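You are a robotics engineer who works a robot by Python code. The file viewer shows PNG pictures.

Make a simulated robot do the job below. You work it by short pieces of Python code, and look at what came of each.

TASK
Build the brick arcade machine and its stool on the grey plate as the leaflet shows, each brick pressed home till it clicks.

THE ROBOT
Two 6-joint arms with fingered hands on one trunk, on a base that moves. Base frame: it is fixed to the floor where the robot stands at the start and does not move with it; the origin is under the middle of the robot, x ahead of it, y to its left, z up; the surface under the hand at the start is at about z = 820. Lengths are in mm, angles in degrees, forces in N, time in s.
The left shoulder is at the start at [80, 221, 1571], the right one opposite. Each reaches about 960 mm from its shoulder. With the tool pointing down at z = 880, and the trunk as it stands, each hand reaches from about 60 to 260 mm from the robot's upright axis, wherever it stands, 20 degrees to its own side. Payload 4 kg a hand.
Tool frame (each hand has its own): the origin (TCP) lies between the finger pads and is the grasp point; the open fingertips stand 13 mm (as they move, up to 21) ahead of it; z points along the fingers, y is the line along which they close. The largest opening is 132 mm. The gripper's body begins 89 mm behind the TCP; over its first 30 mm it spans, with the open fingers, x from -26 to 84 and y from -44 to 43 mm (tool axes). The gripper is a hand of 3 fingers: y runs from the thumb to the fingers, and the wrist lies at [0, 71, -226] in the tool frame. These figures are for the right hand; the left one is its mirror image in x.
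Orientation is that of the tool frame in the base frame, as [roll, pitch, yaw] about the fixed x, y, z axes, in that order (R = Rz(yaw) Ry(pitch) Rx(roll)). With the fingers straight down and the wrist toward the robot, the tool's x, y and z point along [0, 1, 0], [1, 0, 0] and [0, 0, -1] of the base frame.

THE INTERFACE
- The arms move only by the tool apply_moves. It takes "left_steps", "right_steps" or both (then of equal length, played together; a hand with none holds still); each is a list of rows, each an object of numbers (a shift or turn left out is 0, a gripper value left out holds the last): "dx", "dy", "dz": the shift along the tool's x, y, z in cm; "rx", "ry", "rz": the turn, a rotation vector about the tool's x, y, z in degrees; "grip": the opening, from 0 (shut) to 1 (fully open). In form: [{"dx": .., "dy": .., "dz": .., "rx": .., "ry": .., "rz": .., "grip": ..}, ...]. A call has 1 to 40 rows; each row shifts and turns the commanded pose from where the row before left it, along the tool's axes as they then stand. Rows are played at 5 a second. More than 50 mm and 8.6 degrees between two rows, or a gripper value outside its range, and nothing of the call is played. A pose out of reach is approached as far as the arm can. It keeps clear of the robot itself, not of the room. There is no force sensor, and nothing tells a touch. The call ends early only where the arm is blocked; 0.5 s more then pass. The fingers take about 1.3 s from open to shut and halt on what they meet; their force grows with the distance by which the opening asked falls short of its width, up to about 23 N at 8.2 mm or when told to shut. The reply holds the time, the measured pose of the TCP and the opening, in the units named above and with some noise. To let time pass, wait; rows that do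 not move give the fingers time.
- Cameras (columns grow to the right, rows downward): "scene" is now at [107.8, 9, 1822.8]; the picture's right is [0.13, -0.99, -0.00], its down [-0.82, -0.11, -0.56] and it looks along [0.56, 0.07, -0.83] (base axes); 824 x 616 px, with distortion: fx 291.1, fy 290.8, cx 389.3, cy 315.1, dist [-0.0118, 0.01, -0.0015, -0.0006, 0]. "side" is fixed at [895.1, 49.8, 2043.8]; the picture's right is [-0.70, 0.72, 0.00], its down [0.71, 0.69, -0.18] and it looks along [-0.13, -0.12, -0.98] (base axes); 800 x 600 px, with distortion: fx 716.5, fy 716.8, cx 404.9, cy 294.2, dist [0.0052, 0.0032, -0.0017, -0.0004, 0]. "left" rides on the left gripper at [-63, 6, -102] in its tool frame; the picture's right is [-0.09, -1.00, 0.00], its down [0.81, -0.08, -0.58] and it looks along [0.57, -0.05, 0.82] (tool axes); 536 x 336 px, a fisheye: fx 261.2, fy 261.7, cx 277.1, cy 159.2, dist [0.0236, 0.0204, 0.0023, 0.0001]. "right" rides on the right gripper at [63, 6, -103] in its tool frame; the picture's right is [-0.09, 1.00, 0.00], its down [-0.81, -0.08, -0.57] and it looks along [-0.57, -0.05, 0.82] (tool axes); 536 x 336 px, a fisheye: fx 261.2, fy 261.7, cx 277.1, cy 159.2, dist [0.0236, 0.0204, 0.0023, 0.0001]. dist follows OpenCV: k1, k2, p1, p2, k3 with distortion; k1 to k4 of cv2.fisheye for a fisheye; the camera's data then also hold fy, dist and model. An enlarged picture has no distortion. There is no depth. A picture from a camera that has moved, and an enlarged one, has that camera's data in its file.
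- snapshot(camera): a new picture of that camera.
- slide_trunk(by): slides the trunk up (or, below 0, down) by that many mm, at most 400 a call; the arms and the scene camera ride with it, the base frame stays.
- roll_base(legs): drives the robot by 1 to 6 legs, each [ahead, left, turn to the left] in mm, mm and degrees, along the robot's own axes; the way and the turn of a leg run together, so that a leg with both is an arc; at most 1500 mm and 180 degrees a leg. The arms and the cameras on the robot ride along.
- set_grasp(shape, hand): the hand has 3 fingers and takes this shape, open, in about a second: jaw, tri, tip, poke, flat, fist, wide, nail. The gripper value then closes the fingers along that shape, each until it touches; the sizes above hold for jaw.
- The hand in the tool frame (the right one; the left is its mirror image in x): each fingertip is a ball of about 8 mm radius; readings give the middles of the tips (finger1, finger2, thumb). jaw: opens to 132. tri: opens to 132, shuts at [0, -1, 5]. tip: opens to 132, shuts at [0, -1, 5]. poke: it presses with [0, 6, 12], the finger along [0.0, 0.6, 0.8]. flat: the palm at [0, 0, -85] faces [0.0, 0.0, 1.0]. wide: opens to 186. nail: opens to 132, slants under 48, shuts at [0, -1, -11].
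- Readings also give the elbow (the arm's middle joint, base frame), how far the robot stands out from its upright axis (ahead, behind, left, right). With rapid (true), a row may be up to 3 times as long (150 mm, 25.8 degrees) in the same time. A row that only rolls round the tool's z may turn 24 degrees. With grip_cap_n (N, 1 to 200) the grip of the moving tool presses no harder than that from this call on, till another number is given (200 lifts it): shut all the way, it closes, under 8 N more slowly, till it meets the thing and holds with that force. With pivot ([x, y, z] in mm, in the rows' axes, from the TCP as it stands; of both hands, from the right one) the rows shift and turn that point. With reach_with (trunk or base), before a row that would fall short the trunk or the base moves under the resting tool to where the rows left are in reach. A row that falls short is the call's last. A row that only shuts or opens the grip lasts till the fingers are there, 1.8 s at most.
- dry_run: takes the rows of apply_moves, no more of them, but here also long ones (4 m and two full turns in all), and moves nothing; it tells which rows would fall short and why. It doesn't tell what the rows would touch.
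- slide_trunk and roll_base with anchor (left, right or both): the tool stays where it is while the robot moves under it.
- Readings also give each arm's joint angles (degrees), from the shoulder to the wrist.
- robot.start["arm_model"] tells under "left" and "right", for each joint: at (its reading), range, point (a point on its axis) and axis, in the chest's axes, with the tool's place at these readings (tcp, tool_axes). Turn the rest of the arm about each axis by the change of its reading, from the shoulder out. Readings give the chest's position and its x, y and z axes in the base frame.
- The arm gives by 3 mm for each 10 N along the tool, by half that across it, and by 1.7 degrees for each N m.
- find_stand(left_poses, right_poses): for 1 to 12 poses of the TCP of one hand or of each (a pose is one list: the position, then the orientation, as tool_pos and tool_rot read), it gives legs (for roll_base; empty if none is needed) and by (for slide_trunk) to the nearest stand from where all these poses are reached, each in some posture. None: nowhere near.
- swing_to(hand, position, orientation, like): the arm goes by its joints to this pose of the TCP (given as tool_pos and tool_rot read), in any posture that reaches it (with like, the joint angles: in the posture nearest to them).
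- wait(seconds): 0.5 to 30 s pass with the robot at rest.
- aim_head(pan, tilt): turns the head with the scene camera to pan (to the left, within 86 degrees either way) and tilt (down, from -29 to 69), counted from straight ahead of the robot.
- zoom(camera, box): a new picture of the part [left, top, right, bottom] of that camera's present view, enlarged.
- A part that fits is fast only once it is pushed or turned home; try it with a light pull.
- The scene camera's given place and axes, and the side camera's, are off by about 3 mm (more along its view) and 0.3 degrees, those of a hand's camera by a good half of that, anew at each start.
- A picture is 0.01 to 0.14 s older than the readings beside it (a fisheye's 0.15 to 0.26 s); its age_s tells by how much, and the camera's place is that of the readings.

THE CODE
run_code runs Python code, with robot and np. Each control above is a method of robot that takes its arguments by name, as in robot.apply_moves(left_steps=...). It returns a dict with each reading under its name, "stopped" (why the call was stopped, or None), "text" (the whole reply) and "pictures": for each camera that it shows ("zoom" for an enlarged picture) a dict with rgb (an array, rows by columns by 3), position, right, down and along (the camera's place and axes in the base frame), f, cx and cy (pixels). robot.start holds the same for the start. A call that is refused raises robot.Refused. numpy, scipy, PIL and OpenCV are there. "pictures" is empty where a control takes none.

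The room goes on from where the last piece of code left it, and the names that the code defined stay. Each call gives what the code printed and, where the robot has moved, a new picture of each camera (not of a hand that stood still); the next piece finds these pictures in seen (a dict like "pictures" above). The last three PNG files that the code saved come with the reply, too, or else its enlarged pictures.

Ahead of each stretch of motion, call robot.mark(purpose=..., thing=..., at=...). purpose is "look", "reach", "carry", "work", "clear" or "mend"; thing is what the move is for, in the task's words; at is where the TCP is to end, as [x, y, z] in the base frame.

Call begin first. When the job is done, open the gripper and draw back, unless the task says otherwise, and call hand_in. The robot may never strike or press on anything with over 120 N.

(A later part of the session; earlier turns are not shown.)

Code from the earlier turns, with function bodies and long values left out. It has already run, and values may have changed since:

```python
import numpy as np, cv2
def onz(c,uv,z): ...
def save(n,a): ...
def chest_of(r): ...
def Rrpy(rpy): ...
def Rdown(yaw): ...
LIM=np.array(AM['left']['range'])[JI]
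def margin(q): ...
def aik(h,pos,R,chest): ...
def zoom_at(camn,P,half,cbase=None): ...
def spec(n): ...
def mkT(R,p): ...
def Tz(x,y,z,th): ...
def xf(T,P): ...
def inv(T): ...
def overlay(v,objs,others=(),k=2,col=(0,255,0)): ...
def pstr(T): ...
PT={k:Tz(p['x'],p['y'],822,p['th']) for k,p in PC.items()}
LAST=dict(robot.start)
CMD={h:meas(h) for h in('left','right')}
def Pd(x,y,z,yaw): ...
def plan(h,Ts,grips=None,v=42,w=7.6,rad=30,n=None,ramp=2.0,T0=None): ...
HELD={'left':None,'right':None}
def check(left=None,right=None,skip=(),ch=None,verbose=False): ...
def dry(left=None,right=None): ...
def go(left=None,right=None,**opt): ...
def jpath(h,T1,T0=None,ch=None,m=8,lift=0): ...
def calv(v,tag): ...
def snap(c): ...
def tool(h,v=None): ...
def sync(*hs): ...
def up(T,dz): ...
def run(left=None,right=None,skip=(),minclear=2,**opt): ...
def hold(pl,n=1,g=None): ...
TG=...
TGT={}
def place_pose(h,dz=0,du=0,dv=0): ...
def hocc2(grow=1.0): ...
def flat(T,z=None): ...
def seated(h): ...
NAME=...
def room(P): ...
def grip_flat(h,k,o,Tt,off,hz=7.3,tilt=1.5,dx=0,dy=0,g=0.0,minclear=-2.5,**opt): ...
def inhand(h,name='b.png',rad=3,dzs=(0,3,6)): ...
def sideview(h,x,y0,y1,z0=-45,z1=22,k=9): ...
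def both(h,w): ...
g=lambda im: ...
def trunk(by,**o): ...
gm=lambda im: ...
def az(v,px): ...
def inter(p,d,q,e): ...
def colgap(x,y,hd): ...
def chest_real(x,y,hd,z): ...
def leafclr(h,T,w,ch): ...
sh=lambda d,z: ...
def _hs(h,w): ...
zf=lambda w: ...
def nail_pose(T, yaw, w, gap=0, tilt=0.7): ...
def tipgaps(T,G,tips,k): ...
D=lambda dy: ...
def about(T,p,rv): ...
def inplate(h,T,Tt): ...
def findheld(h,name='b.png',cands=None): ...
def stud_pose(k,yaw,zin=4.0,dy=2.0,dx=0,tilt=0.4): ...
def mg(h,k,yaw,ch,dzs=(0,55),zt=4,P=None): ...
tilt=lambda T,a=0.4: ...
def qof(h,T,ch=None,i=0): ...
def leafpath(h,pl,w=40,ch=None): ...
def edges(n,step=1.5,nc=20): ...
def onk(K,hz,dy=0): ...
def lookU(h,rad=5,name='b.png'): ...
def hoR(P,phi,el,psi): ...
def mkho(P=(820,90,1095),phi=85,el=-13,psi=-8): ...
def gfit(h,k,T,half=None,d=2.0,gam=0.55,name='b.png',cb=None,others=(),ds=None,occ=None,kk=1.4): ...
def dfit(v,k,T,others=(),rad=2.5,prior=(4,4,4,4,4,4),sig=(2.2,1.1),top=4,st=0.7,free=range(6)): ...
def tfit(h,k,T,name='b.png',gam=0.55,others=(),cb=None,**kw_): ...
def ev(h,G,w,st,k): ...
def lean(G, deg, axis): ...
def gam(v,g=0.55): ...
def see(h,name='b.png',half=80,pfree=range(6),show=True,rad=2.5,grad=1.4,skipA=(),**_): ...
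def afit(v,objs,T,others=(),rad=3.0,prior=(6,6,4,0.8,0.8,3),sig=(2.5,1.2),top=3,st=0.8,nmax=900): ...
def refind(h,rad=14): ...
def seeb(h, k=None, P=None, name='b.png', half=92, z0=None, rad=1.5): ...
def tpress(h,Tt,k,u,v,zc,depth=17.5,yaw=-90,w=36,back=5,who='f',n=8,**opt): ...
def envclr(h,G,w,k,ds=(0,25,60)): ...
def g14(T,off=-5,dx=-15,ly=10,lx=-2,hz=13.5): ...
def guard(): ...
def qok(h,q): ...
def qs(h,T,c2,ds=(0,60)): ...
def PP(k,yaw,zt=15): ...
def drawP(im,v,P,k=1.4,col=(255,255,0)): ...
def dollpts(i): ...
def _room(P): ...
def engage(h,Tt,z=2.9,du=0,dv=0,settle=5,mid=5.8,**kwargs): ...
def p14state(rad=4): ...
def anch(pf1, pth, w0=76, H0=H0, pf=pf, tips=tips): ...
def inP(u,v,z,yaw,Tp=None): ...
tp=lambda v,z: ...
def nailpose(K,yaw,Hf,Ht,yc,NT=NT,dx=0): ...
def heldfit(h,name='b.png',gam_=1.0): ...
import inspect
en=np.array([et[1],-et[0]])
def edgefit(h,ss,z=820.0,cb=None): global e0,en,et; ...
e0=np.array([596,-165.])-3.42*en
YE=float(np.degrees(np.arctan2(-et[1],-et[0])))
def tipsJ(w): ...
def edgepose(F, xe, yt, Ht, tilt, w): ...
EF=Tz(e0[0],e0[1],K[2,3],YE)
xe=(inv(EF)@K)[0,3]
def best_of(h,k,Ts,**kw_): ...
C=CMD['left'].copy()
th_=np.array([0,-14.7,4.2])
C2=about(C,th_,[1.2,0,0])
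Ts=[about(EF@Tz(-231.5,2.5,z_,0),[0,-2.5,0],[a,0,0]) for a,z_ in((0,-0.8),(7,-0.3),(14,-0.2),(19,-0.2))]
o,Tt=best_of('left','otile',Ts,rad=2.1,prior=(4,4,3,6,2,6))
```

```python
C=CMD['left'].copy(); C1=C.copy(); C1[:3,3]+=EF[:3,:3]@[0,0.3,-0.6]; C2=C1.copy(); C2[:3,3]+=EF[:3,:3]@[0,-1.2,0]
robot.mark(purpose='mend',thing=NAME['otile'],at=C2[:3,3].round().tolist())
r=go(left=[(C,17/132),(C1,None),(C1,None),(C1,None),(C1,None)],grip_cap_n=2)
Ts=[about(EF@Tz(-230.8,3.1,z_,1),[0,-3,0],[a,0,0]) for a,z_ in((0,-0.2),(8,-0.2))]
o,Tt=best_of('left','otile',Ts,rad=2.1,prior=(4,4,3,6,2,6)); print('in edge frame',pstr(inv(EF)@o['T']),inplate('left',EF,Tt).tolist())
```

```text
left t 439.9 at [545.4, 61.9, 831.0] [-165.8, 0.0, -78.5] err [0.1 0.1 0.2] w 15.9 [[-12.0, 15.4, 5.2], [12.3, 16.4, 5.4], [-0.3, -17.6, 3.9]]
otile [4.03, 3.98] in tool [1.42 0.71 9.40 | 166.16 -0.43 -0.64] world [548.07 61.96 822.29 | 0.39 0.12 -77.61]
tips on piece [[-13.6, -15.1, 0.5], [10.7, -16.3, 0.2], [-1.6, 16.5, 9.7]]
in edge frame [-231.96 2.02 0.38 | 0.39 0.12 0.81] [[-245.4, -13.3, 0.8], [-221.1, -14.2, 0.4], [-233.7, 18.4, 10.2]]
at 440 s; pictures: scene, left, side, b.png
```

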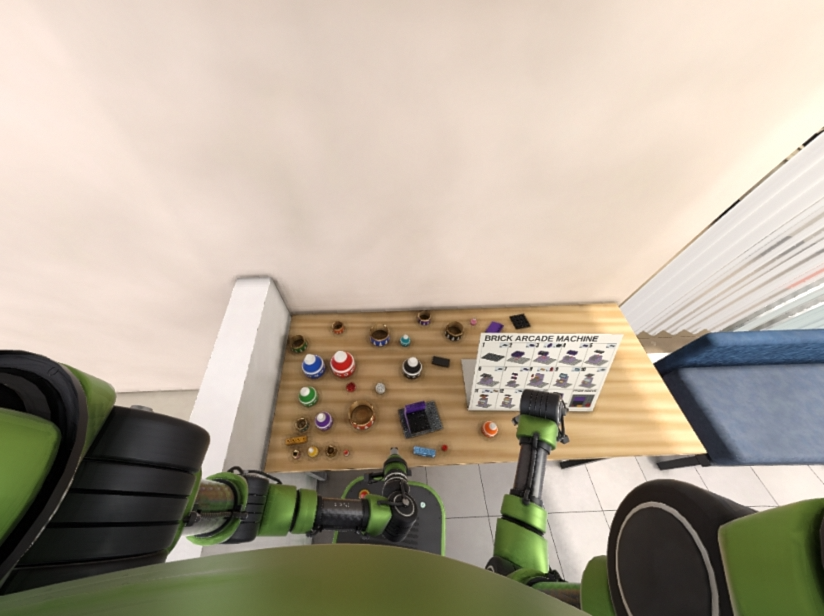

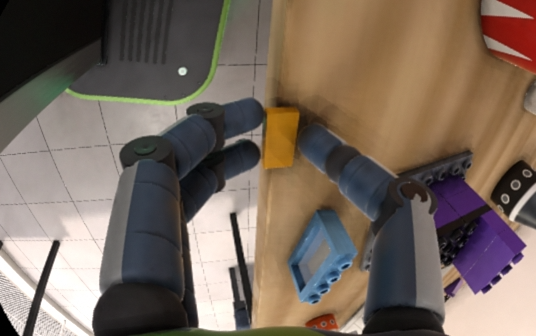

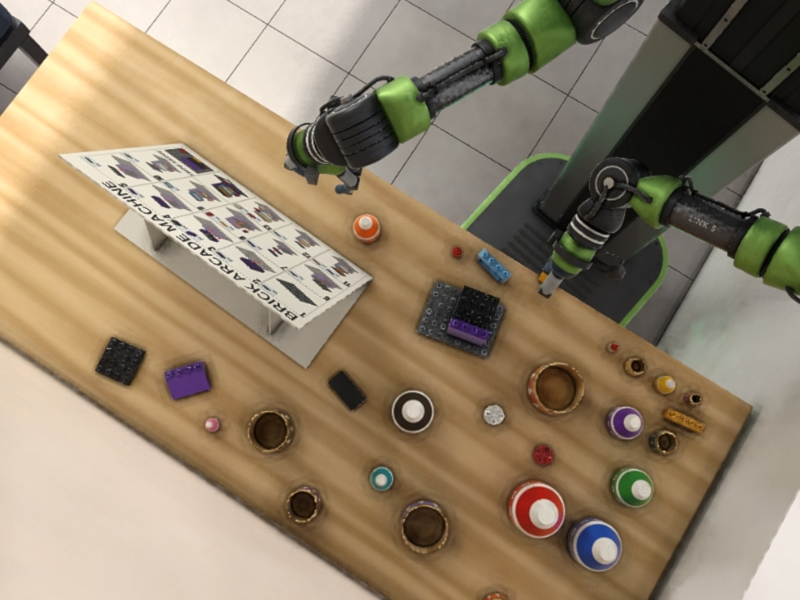

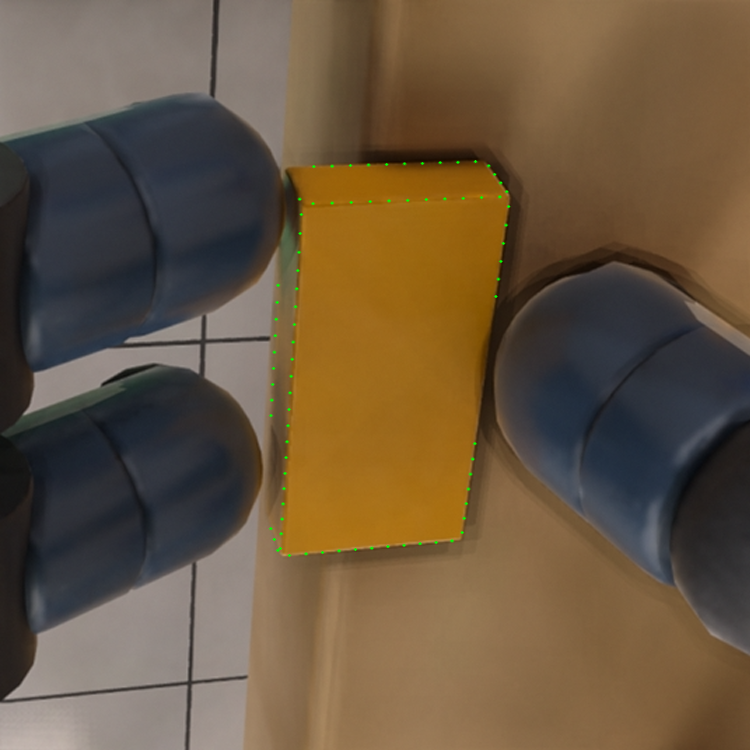

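```python
C2=CMD['left'].copy(); C2[:3,3]+=EF[:3,:3]@[0.8,0,-0.6]
r=go(left=[(C2,None),(C2,None),(C2,13/132),(C2,None),(C2,None),(C2,None)],grip_cap_n=2)
Ts=[about(EF@Tz(-231.8,2.1,z_,0.5),[0,-2.1,0],[a,0,0]) for a,z_ in((0,-0.2),(7,0),(14,0),(19,0))]
o,Tt=best_of('left','otile',Ts,rad=2.1,prior=(4,4,3,6,2,6)); print('in edge frame',pstr(inv(EF)@o['T']),inplate('left',EF,Tt).tolist(),pstr(inv(EF)@Tt),pstr(inv(EF)@C2))
```

```text
left t 441.2 at [545.0, 61.4, 830.8] [-165.8, 0.0, -78.5] err [-0.4  0.4  0.6] w 15.8 [[-11.9, 14.5, 5.9], [11.8, 15.3, 4.9], [0.2, -16.3, 4.9]]
otile [4.52, 4.47, 4.05, 3.34] in tool [1.37 0.45 9.42 | 163.58 0.50 -0.78] world [547.92 61.54 822.14 | -2.19 -0.82 -77.71]
tips on piece [[-13.4, -14.3, -0.4], [10.3, -15.6, 0.0], [-0.9, 14.8, 9.1]]
in edge frame [-231.58 1.79 0.23 | -2.19 -0.82 0.71] [[-244.8, -12.7, 0.2], [-221.1, -13.7, 1.0], [-232.8, 16.9, 8.7]] [-232.97 -0.10 9.47 | -165.77 -0.14 0.08] [-231.54 -0.76 8.29 | -165.80 0.00 0.00]
at 441 s; pictures: scene, side, b.png
```

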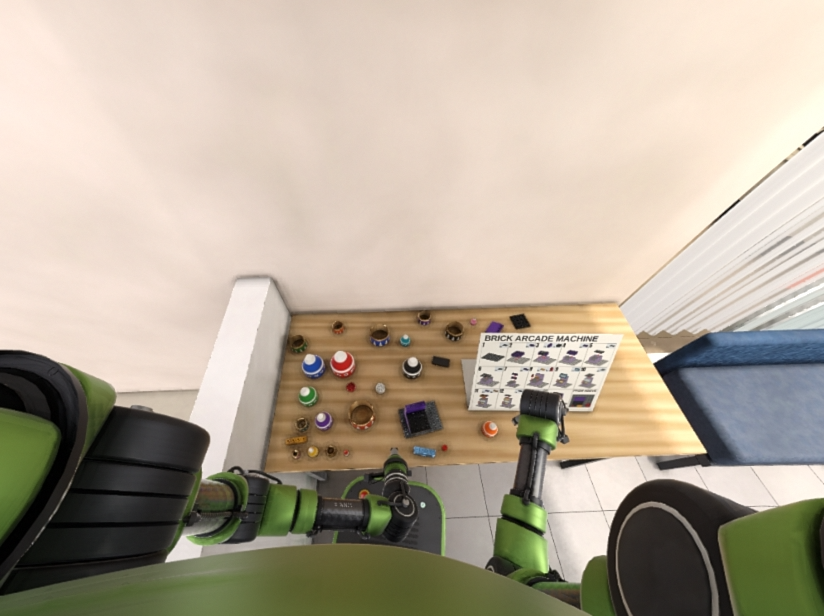

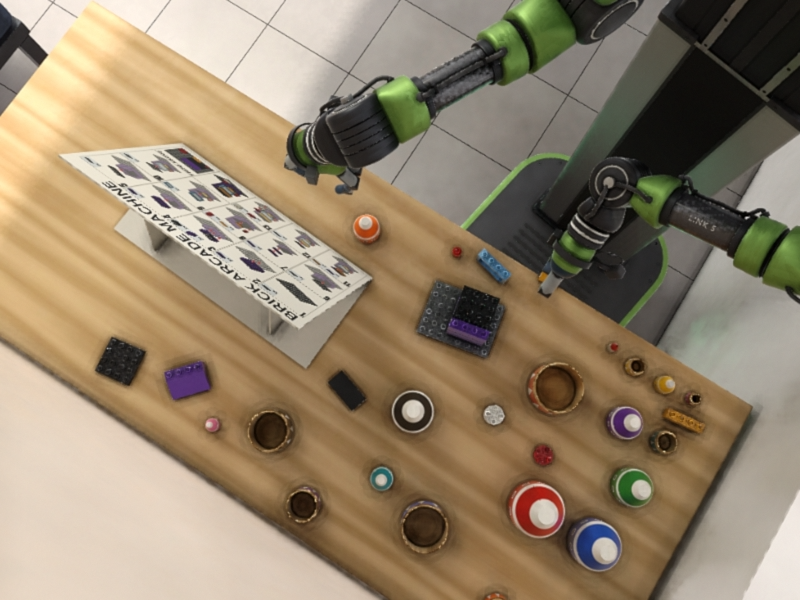

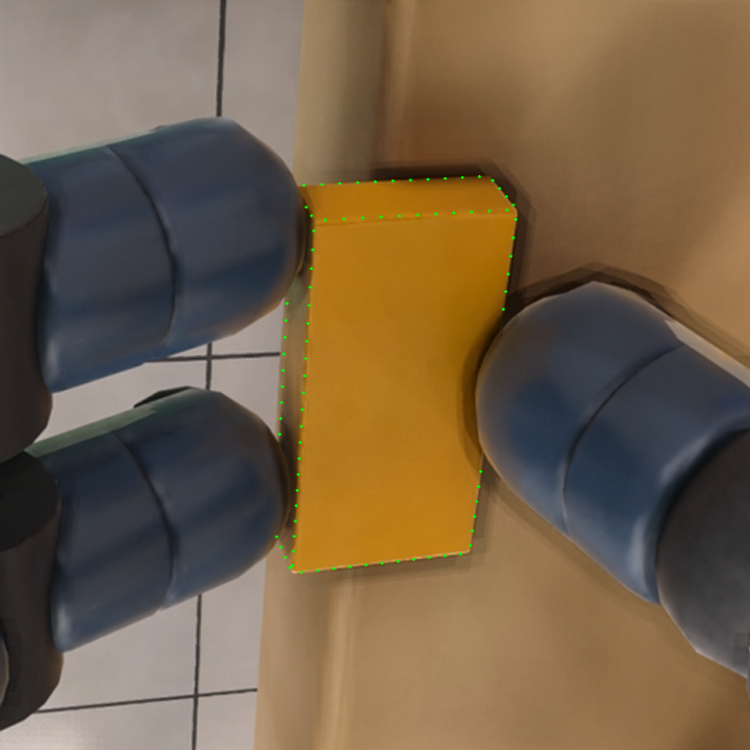

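```python
G_=inv(Tt)@o['T']; C=CMD['left'].copy(); sh=lambda y,z:mkT(C[:3,:3],C[:3,3]+EF[:3,:3]@[0,y,z])
robot.mark(purpose='carry',thing=NAME['otile'],at=xf(PT['plate'],TG['otile'][:3]).round().tolist())
r=go(left=[(sh(0.3,1.5),None),(sh(2,3.5),None),(sh(4,4.8),None),(sh(4,4.8),None),(sh(4,4.8),None)])
T_=tool('left')@G_
Ts=[T_,about(T_,[0,7.9,6],[8,0,0]),about(T_,[0,-7.9,0],[-10,0,0]),EF@Tz(-231.6,5,0,0.5)]
o,Tt=best_of('left','otile',Ts,rad=2.1,prior=(4,4,3,6,2,6)); print('in edge frame',pstr(inv(EF)@o['T']),inplate('left',EF,Tt).tolist())
```

```text
left t 442.3 at [549.5, 62.8, 834.9] [-165.8, 0.0, -78.5] err [ 0.1  1.  -0.1] w 15.7 [[-11.9, 14.5, 5.9], [11.8, 15.3, 4.9], [0.2, -16.3, 4.9]]
otile [4.56, 4.49, 4.45, 4.31] in tool [1.48 0.46 9.84 | 164.79 0.77 -0.77] world [551.99 62.95 824.80 | -1.11 -1.11 -77.90]
tips on piece [[-13.5, -14.5, 0.3], [10.2, -15.7, 0.7], [-1.0, 14.9, 9.2]]
in edge frame [-232.14 6.06 2.89 | -1.11 -1.11 0.52] [[-245.5, -8.5, 3.2], [-221.8, -9.5, 4.1], [-233.4, 21.1, 11.8]]
at 442 s; pictures: scene, left, side, b.png
```

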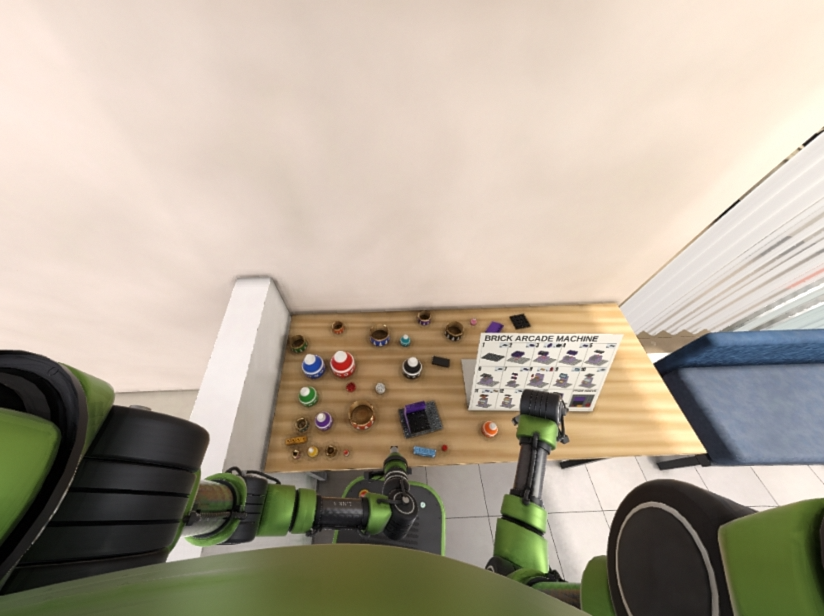

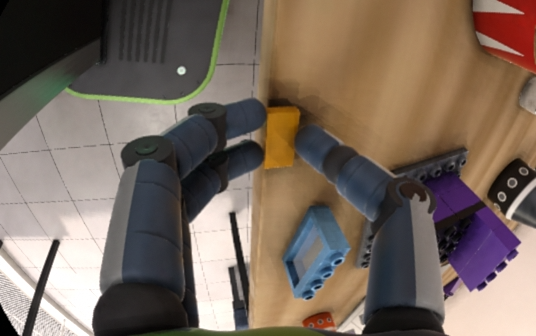

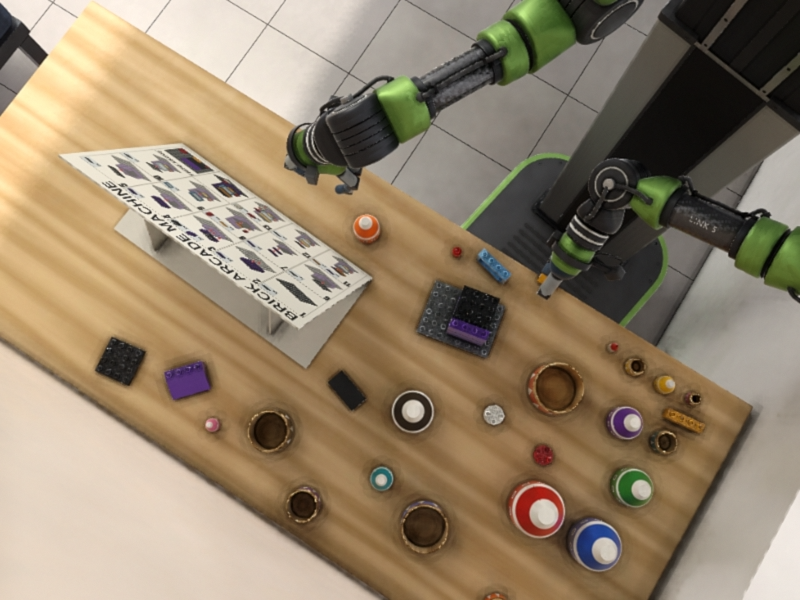

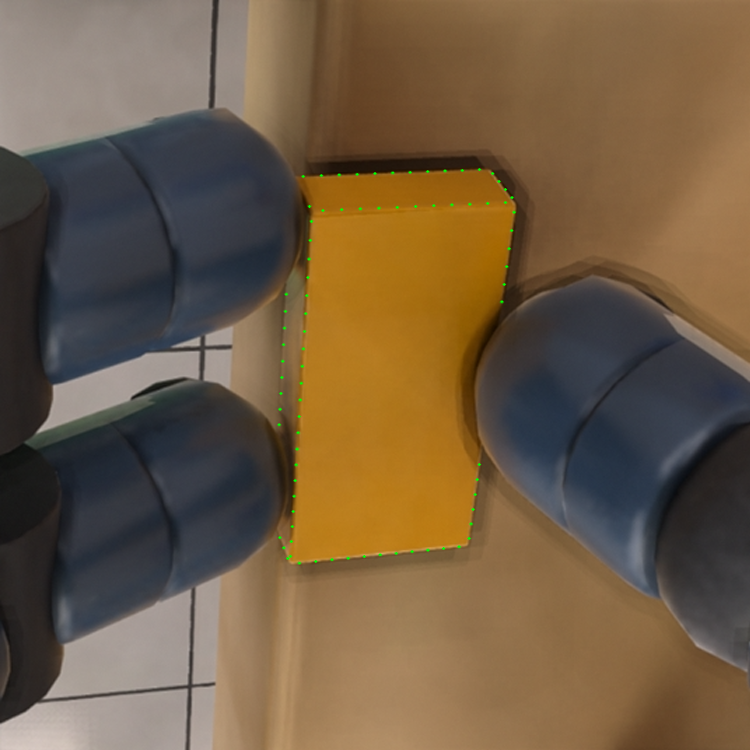

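```python
HELD['left']=('otile',inv(Tt)@o['T']); CMD['left']=Tt; C=Tt.copy(); sh=lambda x,y,z:mkT(C[:3,:3],C[:3,3]+EF[:3,:3]@[x,y,z])
PT['plate']=flat(PT['plate'],822)
TGT['otile']=Tz(*TG['otile']); 
for z in(14,3):
    P_=place_pose('left',z); print(pstr(P_),check(left=[(P_,None)],skip=()))
r=run(left=hold(plan('left',[sh(0,1,7),sh(0,30,12)],v=9,rad=4,ramp=1.5),3),skip=('otile',),minclear=-50)
T_=tool('left')@HELD['left'][1]
o,Tt=best_of('left','otile',[T_,about(T_,[0,7.9,6],[6,0,0])],rad=1.4,prior=(4,4,3,6,2,6))
```

```text
[664.09 -14.06 896.84 | -164.80 0.94 -67.53] {'left': {'n': 1, 'clear': (7.8, 'k34', 'fing', 0), 'margin': (33, 0), 'jump': 0, 'q': [-67, 0, 78, -56, -82, -82]}, 'arms': 84}
[664.09 -14.06 885.84 | -164.80 0.94 -67.53] {'left': {'n': 1, 'clear': (-0.8, 'k34', 'held', 0), 'margin': (34, 0), 'jump': 0, 'q': [-67, 1, 75, -57, -81, -80]}, 'arms': 89}
{'left': {'n': 9, 'clear': (43.3, 'win', 'fing', 5), 'margin': (24, 0), 'jump': 2, 'q': [-75, -17, 86, -58, -74, -75]}, 'arms': 144} 
left t 444.2 at [578.7, 69.5, 846.3] [-165.8, 0.0, -78.5] err [-0.5 -0.6 -0.2] w 15.2 [[-11.9, 14.5, 5.9], [11.8, 15.3, 4.9], [0.2, -16.3, 4.9]]
otile [4.65, 4.54] in tool [1.35 0.47 9.77 | 163.59 0.42 -0.75] world [581.37 67.82 837.54 | -2.30 -0.66 -77.78]
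tips on piece [[-13.4, -14.4, -0.1], [10.3, -15.7, 0.4], [-0.9, 14.7, 9.4]]
at 444 s; pictures: scene, left, side, b.png
```

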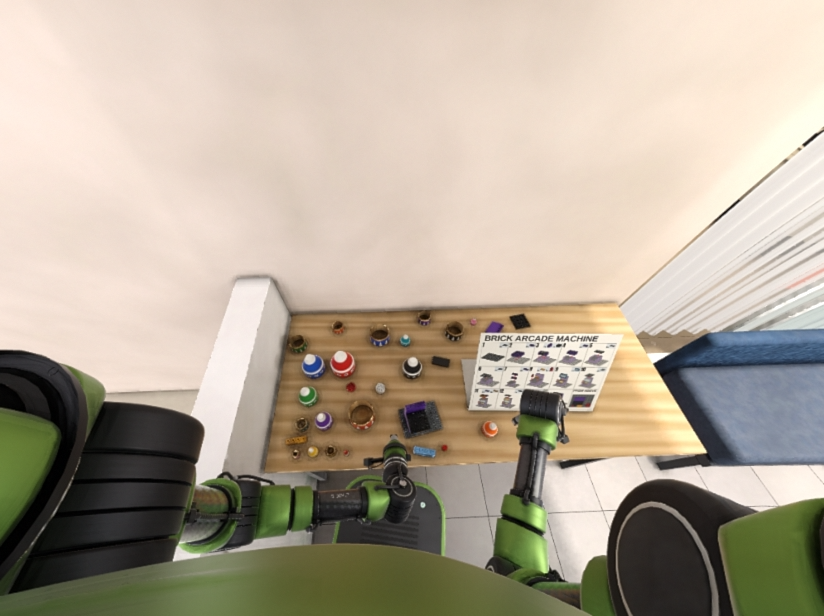

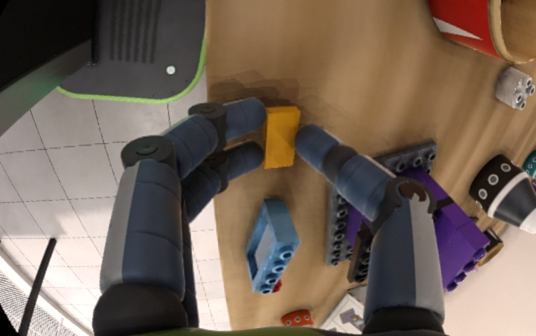

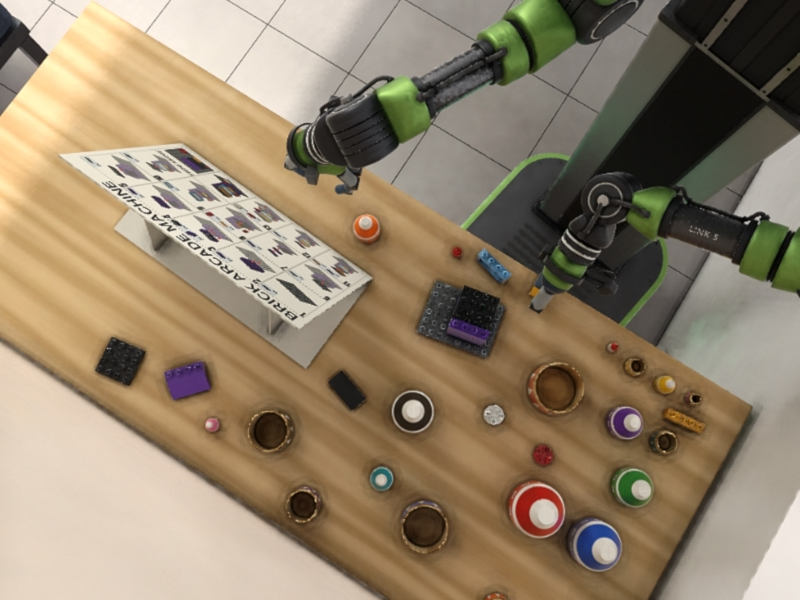

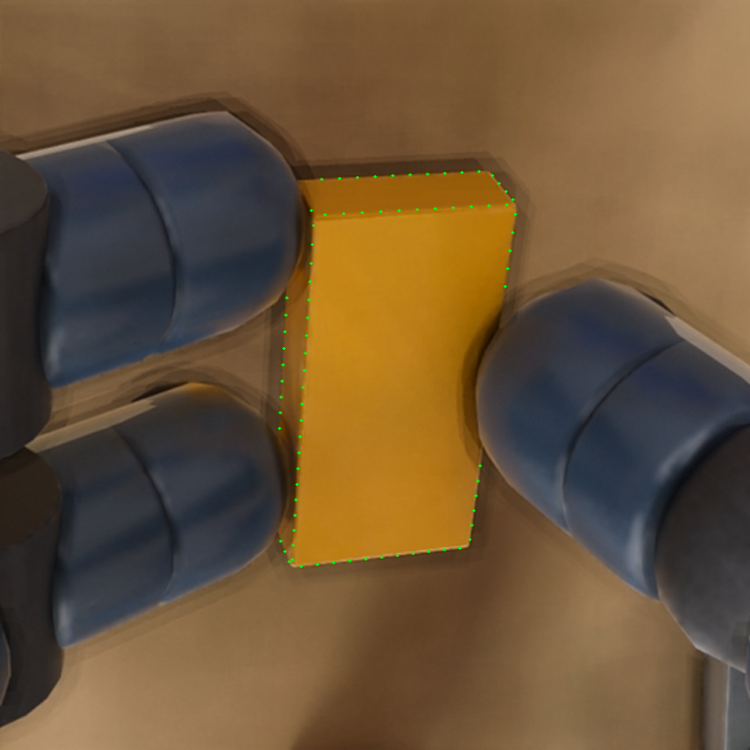

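```python
HELD['left']=('otile',inv(Tt)@o['T']); CMD['left']=Tt
H=place_pose('left',9); M1=Tt.copy(); M1[:3,3]=[598,58,900]; M2=up(H,16)
pl=hold(plan('left',[M1,M2,H],v=20,rad=20,ramp=2.5),5)
r=run(left=pl,minclear=1); Tt=see('left',rad=3.5,half=80,grad=1.4)
```

```text
{'left': {'n': 16, 'clear': (4.4, 'k34', 'fing', 10), 'margin': (32, 0), 'jump': 5, 'q': [-68, 0, 76, -58, -81, -80]}, 'arms': 85} 
left t 447.5 at [663.5, -17.2, 891.6] [-163.5, 0.7, -67.7] err [-0.5 -3.  -0.1] w 14.6 [[-11.9, 14.5, 5.9], [11.8, 13.8, 5.4], [0.2, -16.3, 4.9]]
off target [1.12 2.16 6.75 | 0.02 -0.82 2.60] | in hand [1.78 -0.32 12.63 | 163.63 0.36 -3.70] | plate [702.87 0.91 822.05 | 0.14 -0.02 -66.79]
   tool [664.17 -15.01 891.94 | -163.48 0.55 -67.64] cmd [663.96 -14.18 891.72 | -163.60 0.61 -67.59] score 2.75 n 2397 2487 0.23 tips [[-14.6, -15.3, 2.6], [9.1, -16.2, 2.7], [-0.5, 13.2, 11.9]]
at 448 s; pictures: scene, left, side, b.png
```

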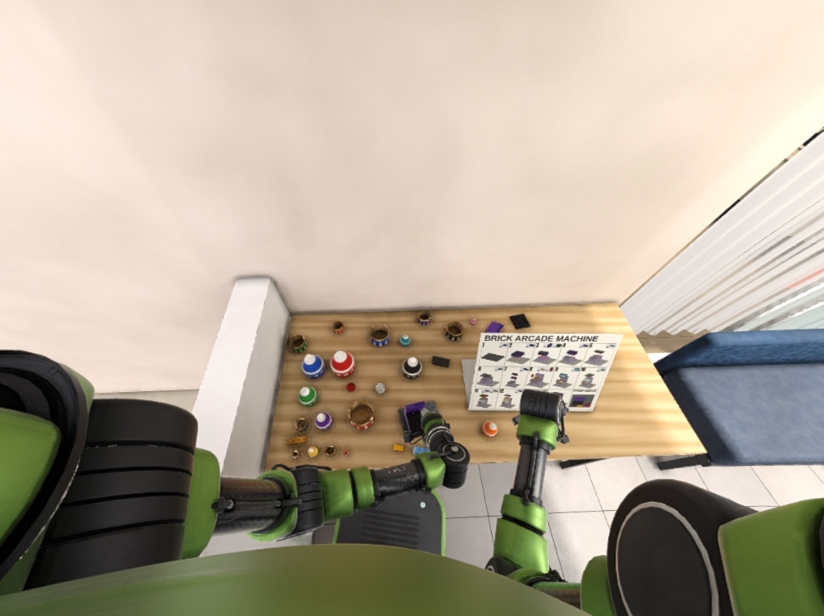

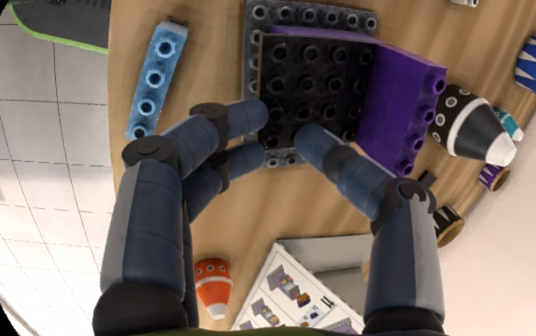

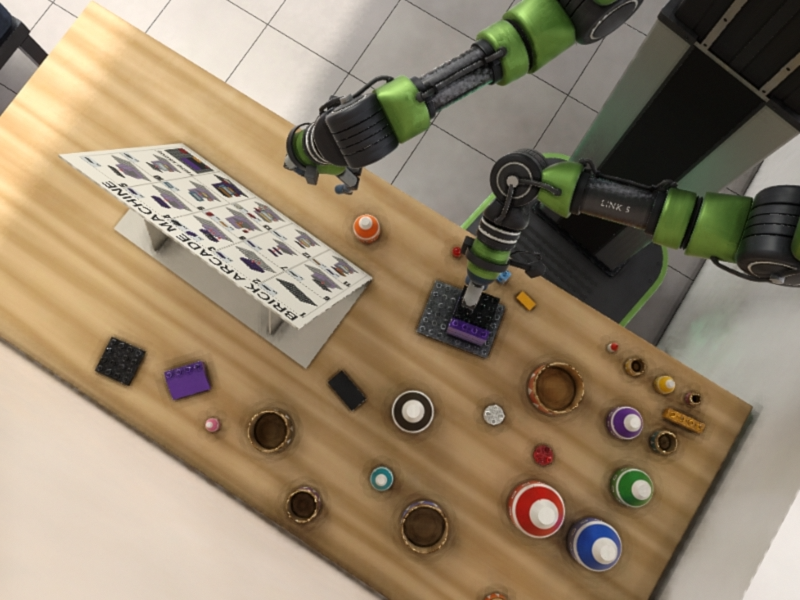

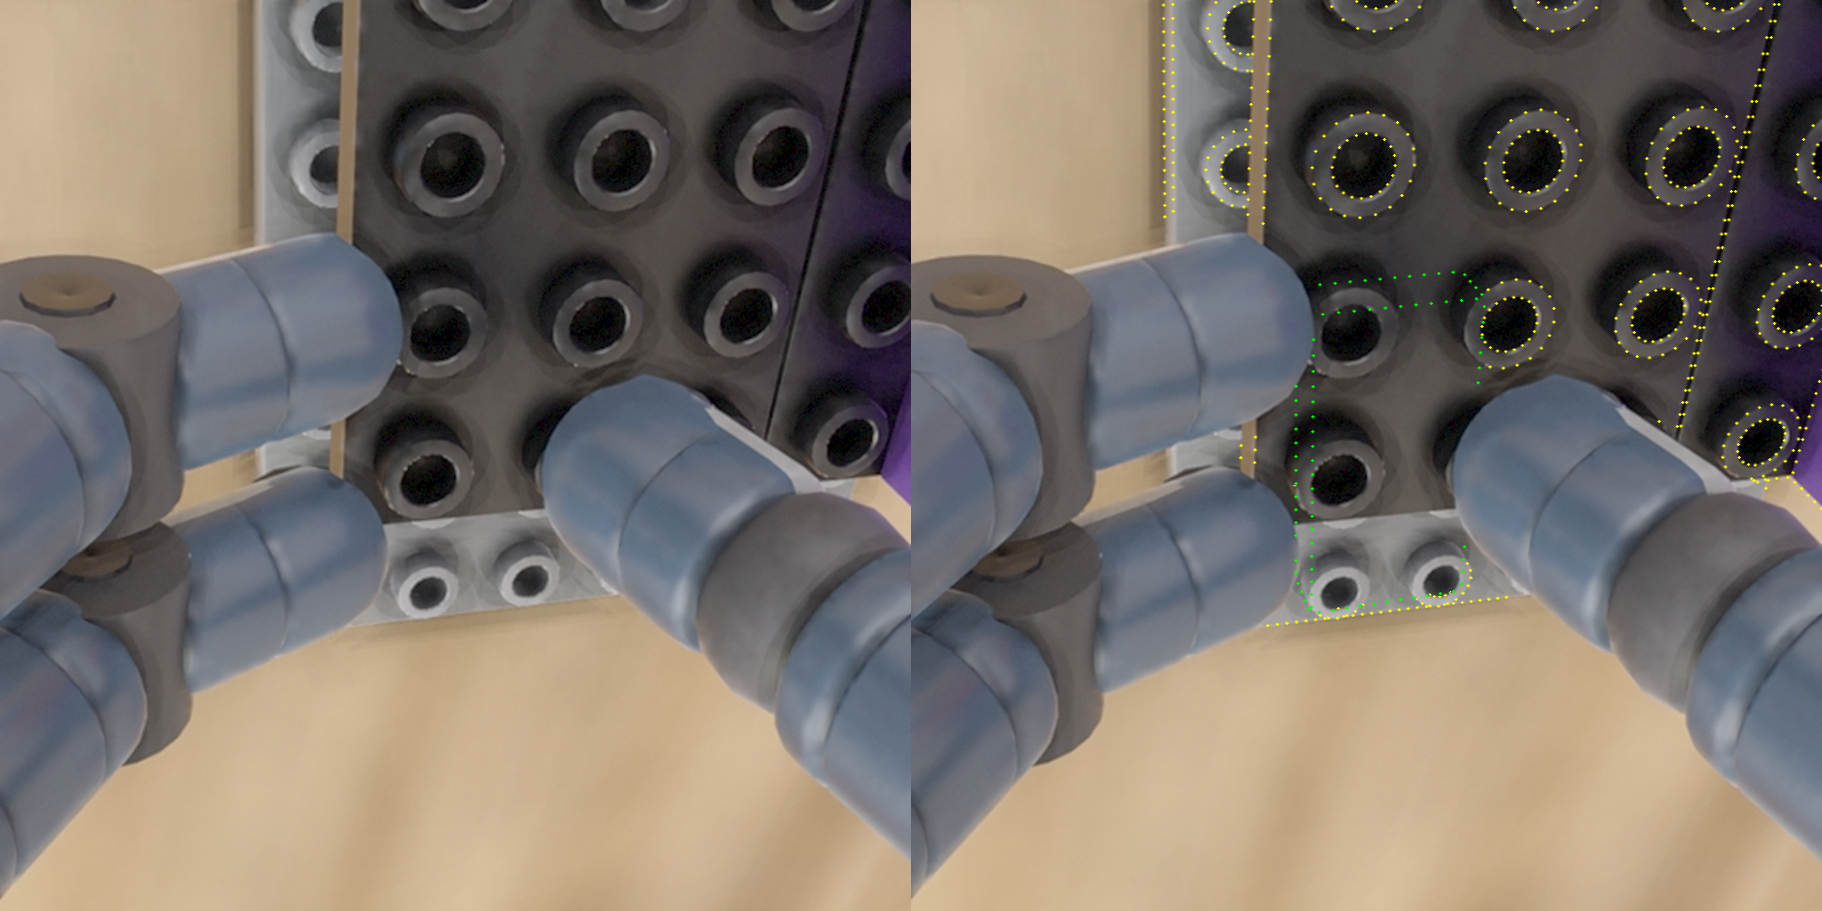

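```python
HELD['left']=None; sync('left')
cs=snap('side'); v=calv(zoom_at('side',np.array([585,55,825.]),30,cs),'side'); save('a.png',v['rgb'])
im=v['rgb'].astype(float); m=((im[...,0]>150)&(im[...,2]<55)).astype(np.uint8); n,lab,st,cen=cv2.connectedComponentsWithStats(m); j=1+np.argmax(st[1:,4]); ys,xs=np.nonzero(lab==j)
Pw=onz(v,np.c_[xs,ys][::7],828); (cx,cy),(a,b),ang=cv2.minAreaRect(Pw[:,:2].astype(np.float32)); print(cx,cy,a,b,ang)
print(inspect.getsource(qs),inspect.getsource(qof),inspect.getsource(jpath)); print(LIM)
```

```text
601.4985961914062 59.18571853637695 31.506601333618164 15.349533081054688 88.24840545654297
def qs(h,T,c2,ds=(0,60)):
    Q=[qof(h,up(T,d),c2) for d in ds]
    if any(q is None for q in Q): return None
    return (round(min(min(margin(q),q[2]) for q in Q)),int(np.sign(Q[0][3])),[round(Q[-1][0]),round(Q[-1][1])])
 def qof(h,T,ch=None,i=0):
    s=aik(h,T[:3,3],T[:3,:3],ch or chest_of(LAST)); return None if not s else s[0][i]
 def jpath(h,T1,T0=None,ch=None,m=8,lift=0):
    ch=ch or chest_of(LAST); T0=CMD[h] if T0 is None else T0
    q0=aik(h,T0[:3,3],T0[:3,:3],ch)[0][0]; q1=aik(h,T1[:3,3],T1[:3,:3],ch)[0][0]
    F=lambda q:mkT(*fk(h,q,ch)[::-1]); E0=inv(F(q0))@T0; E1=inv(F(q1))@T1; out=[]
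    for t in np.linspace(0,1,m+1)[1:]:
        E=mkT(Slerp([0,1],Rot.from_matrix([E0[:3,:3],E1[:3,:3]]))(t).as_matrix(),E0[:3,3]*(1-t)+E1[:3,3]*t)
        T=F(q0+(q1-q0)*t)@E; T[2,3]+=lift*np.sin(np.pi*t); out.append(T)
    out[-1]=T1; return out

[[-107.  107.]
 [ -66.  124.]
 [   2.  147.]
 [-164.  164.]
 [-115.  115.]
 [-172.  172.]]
at 448 s; pictures: a.png
```

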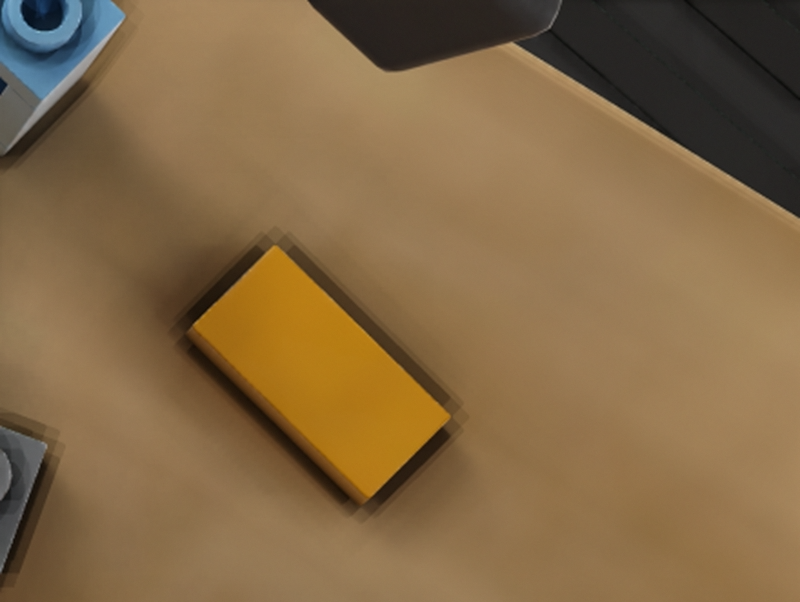

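```python
PT['otile']=Tz(601.5,59.2,822,-91.8); K=PT['otile']; print(pstr(inv(EF)@K))
def edgepose2(F,xe,yf,Hf,tilt,w):
    # reversed hand: the fingers' middle at (xe,yf,Hf) of frame F, the thumb outside, tipped down by tilt
    R=F[:3,:3]@Rdown(180)@Rrpy([-tilt,0,0]); return mkT(R,xf(F,[xe,yf,Hf])-R@[0,w/2+8,5.0])
xe=(inv(EF)@K)[0,3]; ch=chest_of(LAST)
Ge=edgepose2(EF,xe,18.5,7.2,14,15); print(xf(inv(EF)@Ge,tipsJ(15)).round(1))
Gp=[PT['plate']@Tz(0,-40,51.2+4+8,0)@mkT(Rdown(180)@Rrpy([-t,0,0]),[0,0,0]) for t in(0,12)]
for h in('left','right'):
    for nm,T in(('cage',Pd(601.5,59.2,835,88.2)),('edge',Ge),('place0',Gp[0]),('place12',Gp[1]),('placeV',inP(0,-40,63,0))):
        s=aik(h,T[:3,3],T[:3,:3],ch); print(h,nm,[(np.round(q).astype(int).tolist(),round(margin(q))) for q in (s[0] if s else [])][:3] if s else None)
```

```text
[-218.53 53.81 0.09 | 0.00 0.00 -13.38]
[[-230.5   18.5    7.4]
 [-206.5   18.5    7.4]
 [-218.5  -12.4    0.6]]
left cage [([-39, 0, 72, 23, -105, 35], 10), ([-39, 0, 72, -157, 105, -145], 7)]
left edge [([-53, -12, 85, 23, -86, 59], 29), ([-53, -12, 85, -157, 86, -121], 7)]
left place0 [([-39, 9, 70, 35, -99, 60], 16), ([-39, 9, 70, -145, 99, -120], 16)]
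left place12 [([-45, 5, 77, 26, -93, 65], 22), ([-45, 5, 77, -154, 93, -115], 10)]
left placeV [([-58, 1, 80, -41, -76, -92], 39), ([-58, 1, 80, 139, 76, 88], 25)]
right cage [([-39, 0, 72, 27, -102, 41], 13), ([-39, 0, 72, -153, 102, -139], 11)]
right edge [([-53, -12, 85, 18, -92, 41], 23), ([-53, -12, 85, -162, 92, -139], 2)]
right place0 [([-28, 0, 80, 5, -120, 8], -5), ([-28, 0, 80, -175, 120, -172], -11)]
right place12 [([-29, -7, 90, 4, -110, 8], 5), ([-29, -7, 90, -176, 110, -172], -12)]
right placeV [([-32, -20, 99, -11, -39, -163], 9), ([-32, -20, 99, 169, 39, 17], -5)]
at 448 s; pictures: none, as the robot has not moved
```

```python
K=PT['otile']; Hv=Pd(K[0,3],K[1,3],822+13+11,90); C=CMD['left']
T1=up(C,22); T2=lean(up(Hv,62),-4,[0,1,0])
for lift in(10,):
    W=jpath('left',T2,T0=T1,m=8,lift=lift)
    pl=hold(plan('left',[T1]+W+[Hv],[22/132]+[26/132]*9,v=26,w=8.2,rad=12,ramp=2),5)
    print(check(left=pl),dry(pl,None)); print([pstr(T) for T in W[1::2]])
```

```text
{'left': {'n': 31, 'clear': (4.3, 'k34', 'fing', 13), 'margin': (2, 21), 'jump': 7, 'q': [-39, -1, 75, 24, -106, 37]}, 'arms': 78} ['every row is in reach']
['[653.32 -19.03 900.86 | 175.59 -14.17 -27.95]', '[652.87 -6.17 901.48 | 160.32 -10.42 15.76]', '[639.87 25.21 901.42 | 161.73 -0.86 55.28]', '[601.18 59.20 907.99 | 176.00 0.00 90.00]']
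at 448 s; pictures: scene, side
```

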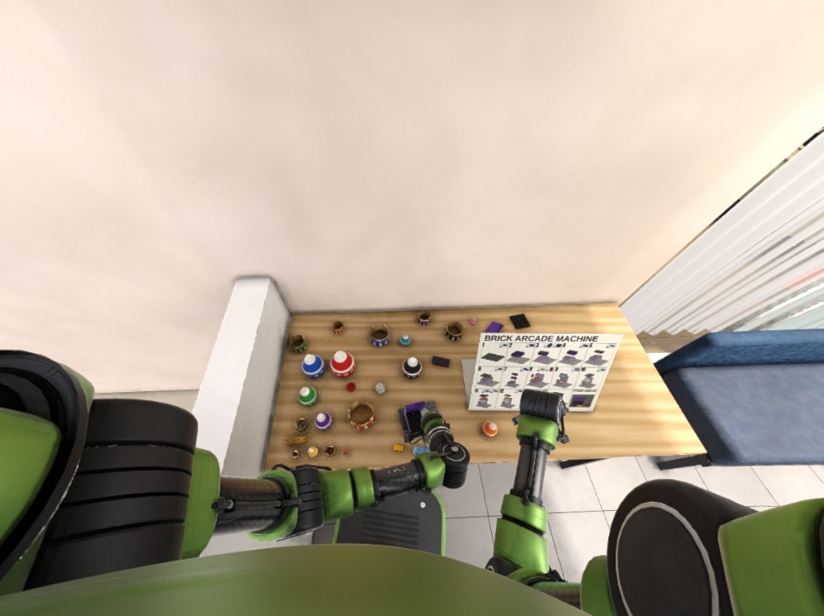

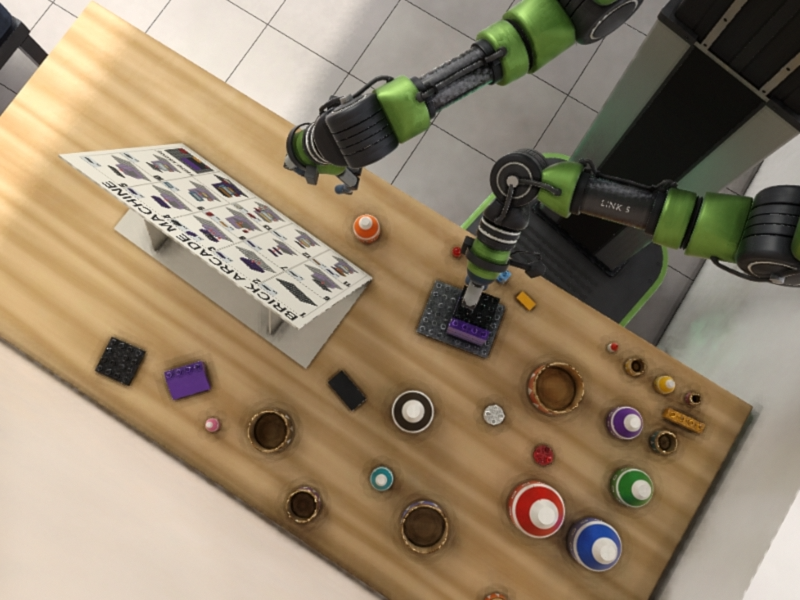

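```python
T1=C.copy(); T1[:3,3]+=[-22,12,42]; T2=lean(up(Hv,58),-11,[0,1,0])
W=jpath('left',T2,T0=T1,m=8,lift=22)
pl=hold(plan('left',[up(C,16),T1]+W+[Hv],[20/132,24/132]+[26/132]*9,v=26,w=8.2,rad=12,ramp=2),5)
c=check(left=pl); print(c,dry(pl,None))
if c['left']['clear'][0]>4 and c['left']['margin'][0]>=6:
    robot.mark(purpose='mend',thing=NAME['otile'],at=[602,59,835])
    r=run(left=pl,grip_cap_n=200); print(r['left_joint angles'])
    o,Tt=tfit('left','otile',PT['otile'],rad=5,gam=1.0,prior=(4,4,3,0.5,0.5,4))
```

```text
{'left': {'n': 32, 'clear': (8.4, 'k34', 'fing', 0), 'margin': (8, 21), 'jump': 8, 'q': [-39, -1, 75, 24, -106, 37]}, 'arms': 74} ['every row is in reach']
{'left': {'n': 32, 'clear': (8.4, 'k34', 'fing', 0), 'margin': (8, 21), 'jump': 8, 'q': [-39, -1, 75, 24, -106, 37]}, 'arms': 74} 
left t 454.0 at [601.5, 58.3, 846.4] [180.0, -0.2, 89.9] err [ 0.  -0.9  0.4] w 26.1 [[-12.6, 19.4, 4.2], [11.7, 20.5, 5.0], [1.0, -21.0, 4.3]]
[-39.2, -2.0, 0.0, 76.2, 23.8, -106.6, 37.5]
otile [np.float64(5.59), np.float64(5.59), np.float64(5.59), np.float64(4.46)] in tool [-2.45 -0.07 24.57 | 179.93 0.38 -178.61] world [600.33 58.49 822.34 | -0.03 -0.18 -91.39]
[[9.8, 19.7, 20.3], [-14.5, 20.2, 19.7], [-2.8, -21.0, 20.3]]
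at 454 s; pictures: scene, left, side, b.png
```

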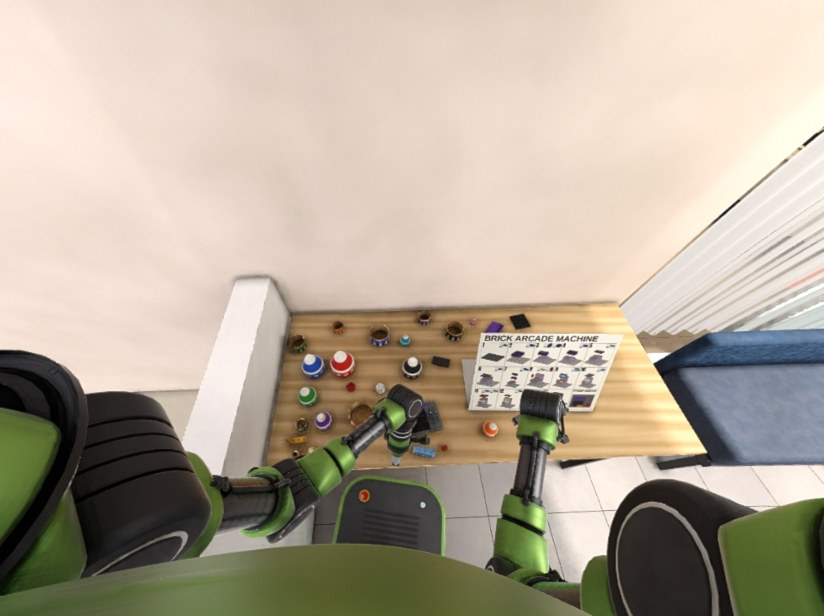

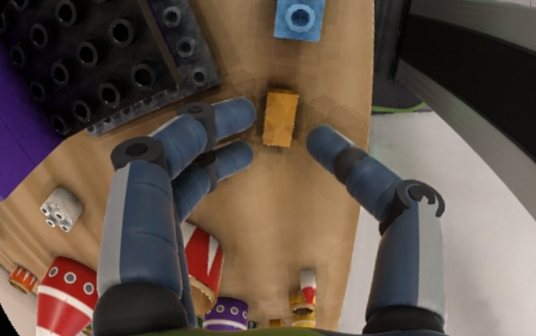

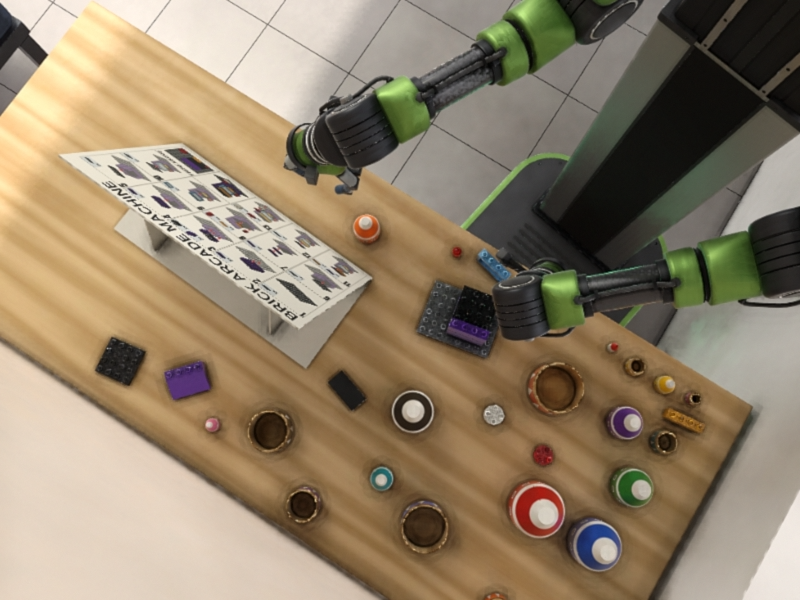

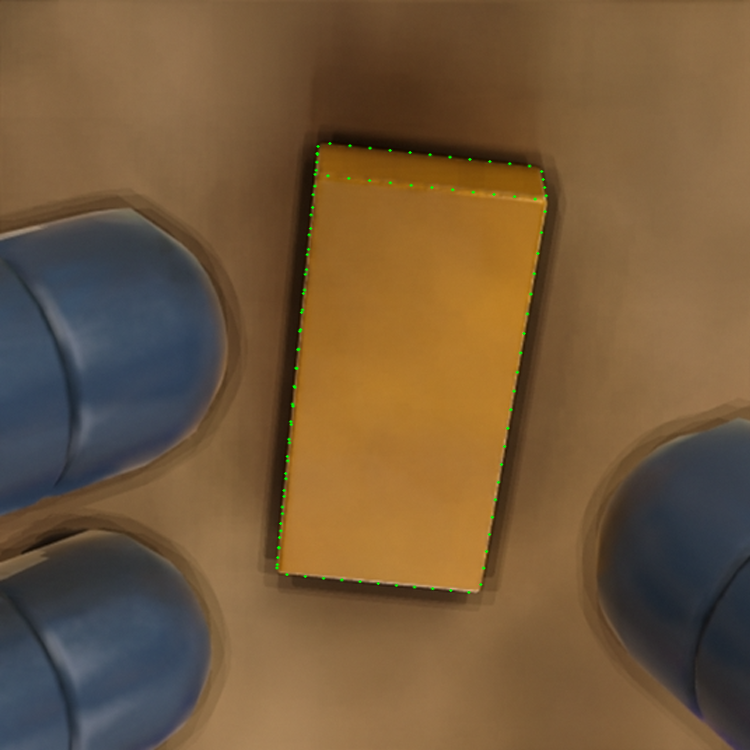

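```python
K=PT['otile']=flat(o['T'],o['T'][2,3]); CMD['left']=Tt
import io,contextlib
def quiet(f,*a,**k):
    with contextlib.redirect_stdout(io.StringIO()): return f(*a,**k)
E_=quiet(edgefit,'left',[150,165,180,200,215]); print(E_[:,1].round(1))
de=float(np.median(E_[:,1])); EF=Tz(*(e0+de*en),K[2,3],YE); xe=(inv(EF)@K)[0,3]-5; print(de,pstr(inv(EF)@K))
w=20.5; G1=edgepose2(K,0,17.6,8.3,-0.4,w); G2=edgepose2(EF,xe,28.0,8.3,0.5,w); G3=edgepose2(EF,xe,20.8,7.9,13.2,w)
pl=plan('left',[G1],[w/132],n=4,ramp=1.2); pl=hold(pl,1)+plan('left',[G2,G3],v=5.5,w=3.2,rad=2,ramp=1.5,T0=G1); pl=hold(pl,5)
for T,_ in pl[3:-5]: print(xf(inv(EF)@T,tipsJ(w))[[0,2],1:].round(1).tolist(),end=' ')
robot.mark(purpose='carry',thing=NAME['otile'],at=G3[:3,3].round().tolist())
r=run(left=pl,skip=('otile',),minclear=-50)
o,Tt=best_of('left','otile',[EF@Tz(xe+a,5.9,0,b) for a in(-2,2) for b in(0,-6)],rad=2.8,prior=(4,4,3,1,1,8))
print('in edge frame',pstr(inv(EF)@o['T']),inplate('left',EF,Tt).tolist(),pstr(inv(EF)@Tt),pstr(inv(EF)@G3))
```

```text
[ 0.7  0.1 -0.1 -0.2 -0.2 -0.3 -0.3 -0.3 -0.3 -0.3 -0.3 -0.3 -0.3 -0.4]
-0.250000000000024 [-218.07 52.77 0.00 | 0.00 0.00 -12.97]
[[72.6, 8.5], [33.8, 9.7]] [[72.6, 8.5], [33.8, 9.7]] [[70.9, 8.5], [32.1, 9.6]] [[65.7, 8.5], [27.0, 9.6]] [[60.4, 8.5], [21.9, 9.5]] [[55.2, 8.5], [16.8, 9.4]] [[49.9, 8.5], [11.7, 9.4]] [[44.7, 8.5], [6.7, 9.3]] [[39.4, 8.5], [1.7, 9.2]] [[34.1, 8.5], [-3.4, 9.2]] [[28.8, 8.4], [-8.3, 9.0]] [[26.4, 8.4], [-10.7, 7.1]] [[24.8, 8.3], [-12.2, 5.1]] [[23.1, 8.2], [-13.7, 3.1]] [[21.3, 8.1], [-15.1, 1.1]] [[20.8, 8.1], [-15.6, 0.5]] {'left': {'n': 24, 'clear': (3.9, 'k34', 'fing', 3), 'margin': (9, 0), 'jump': 3, 'q': [-52, -12, 85, 24, -86, 58]}, 'arms': 178} 
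left t 458.9 at [551.4, 52.1, 831.8] [166.9, 0.0, 101.6] err [ 1.9 -1.1  0.9] w 21.9 [[-12.2, 18.1, 5.0], [12.3, 19.6, 4.7], [0.0, -19.3, 4.1]]
otile [4.93, 4.9, 4.82, 3.76] in tool [0.24 1.30 9.76 | 166.94 0.91 -178.09] world [553.48 52.76 821.23 | -0.08 -0.48 -80.39]
tips on piece [[11.9, 15.7, 8.3], [-12.6, 16.2, 9.2], [1.0, -21.3, 0.8]]
in edge frame [-221.86 5.72 -1.11 | -0.08 -0.48 -1.97] [[-209.5, 21.0, 7.3], [-234.0, 22.4, 7.9], [-221.6, -15.6, -0.2]] [-221.62 2.26 8.11 | 167.02 0.02 -179.90] [-223.07 1.89 8.60 | 166.80 0.00 180.00]
at 459 s; pictures: scene, left, side, b.png
```

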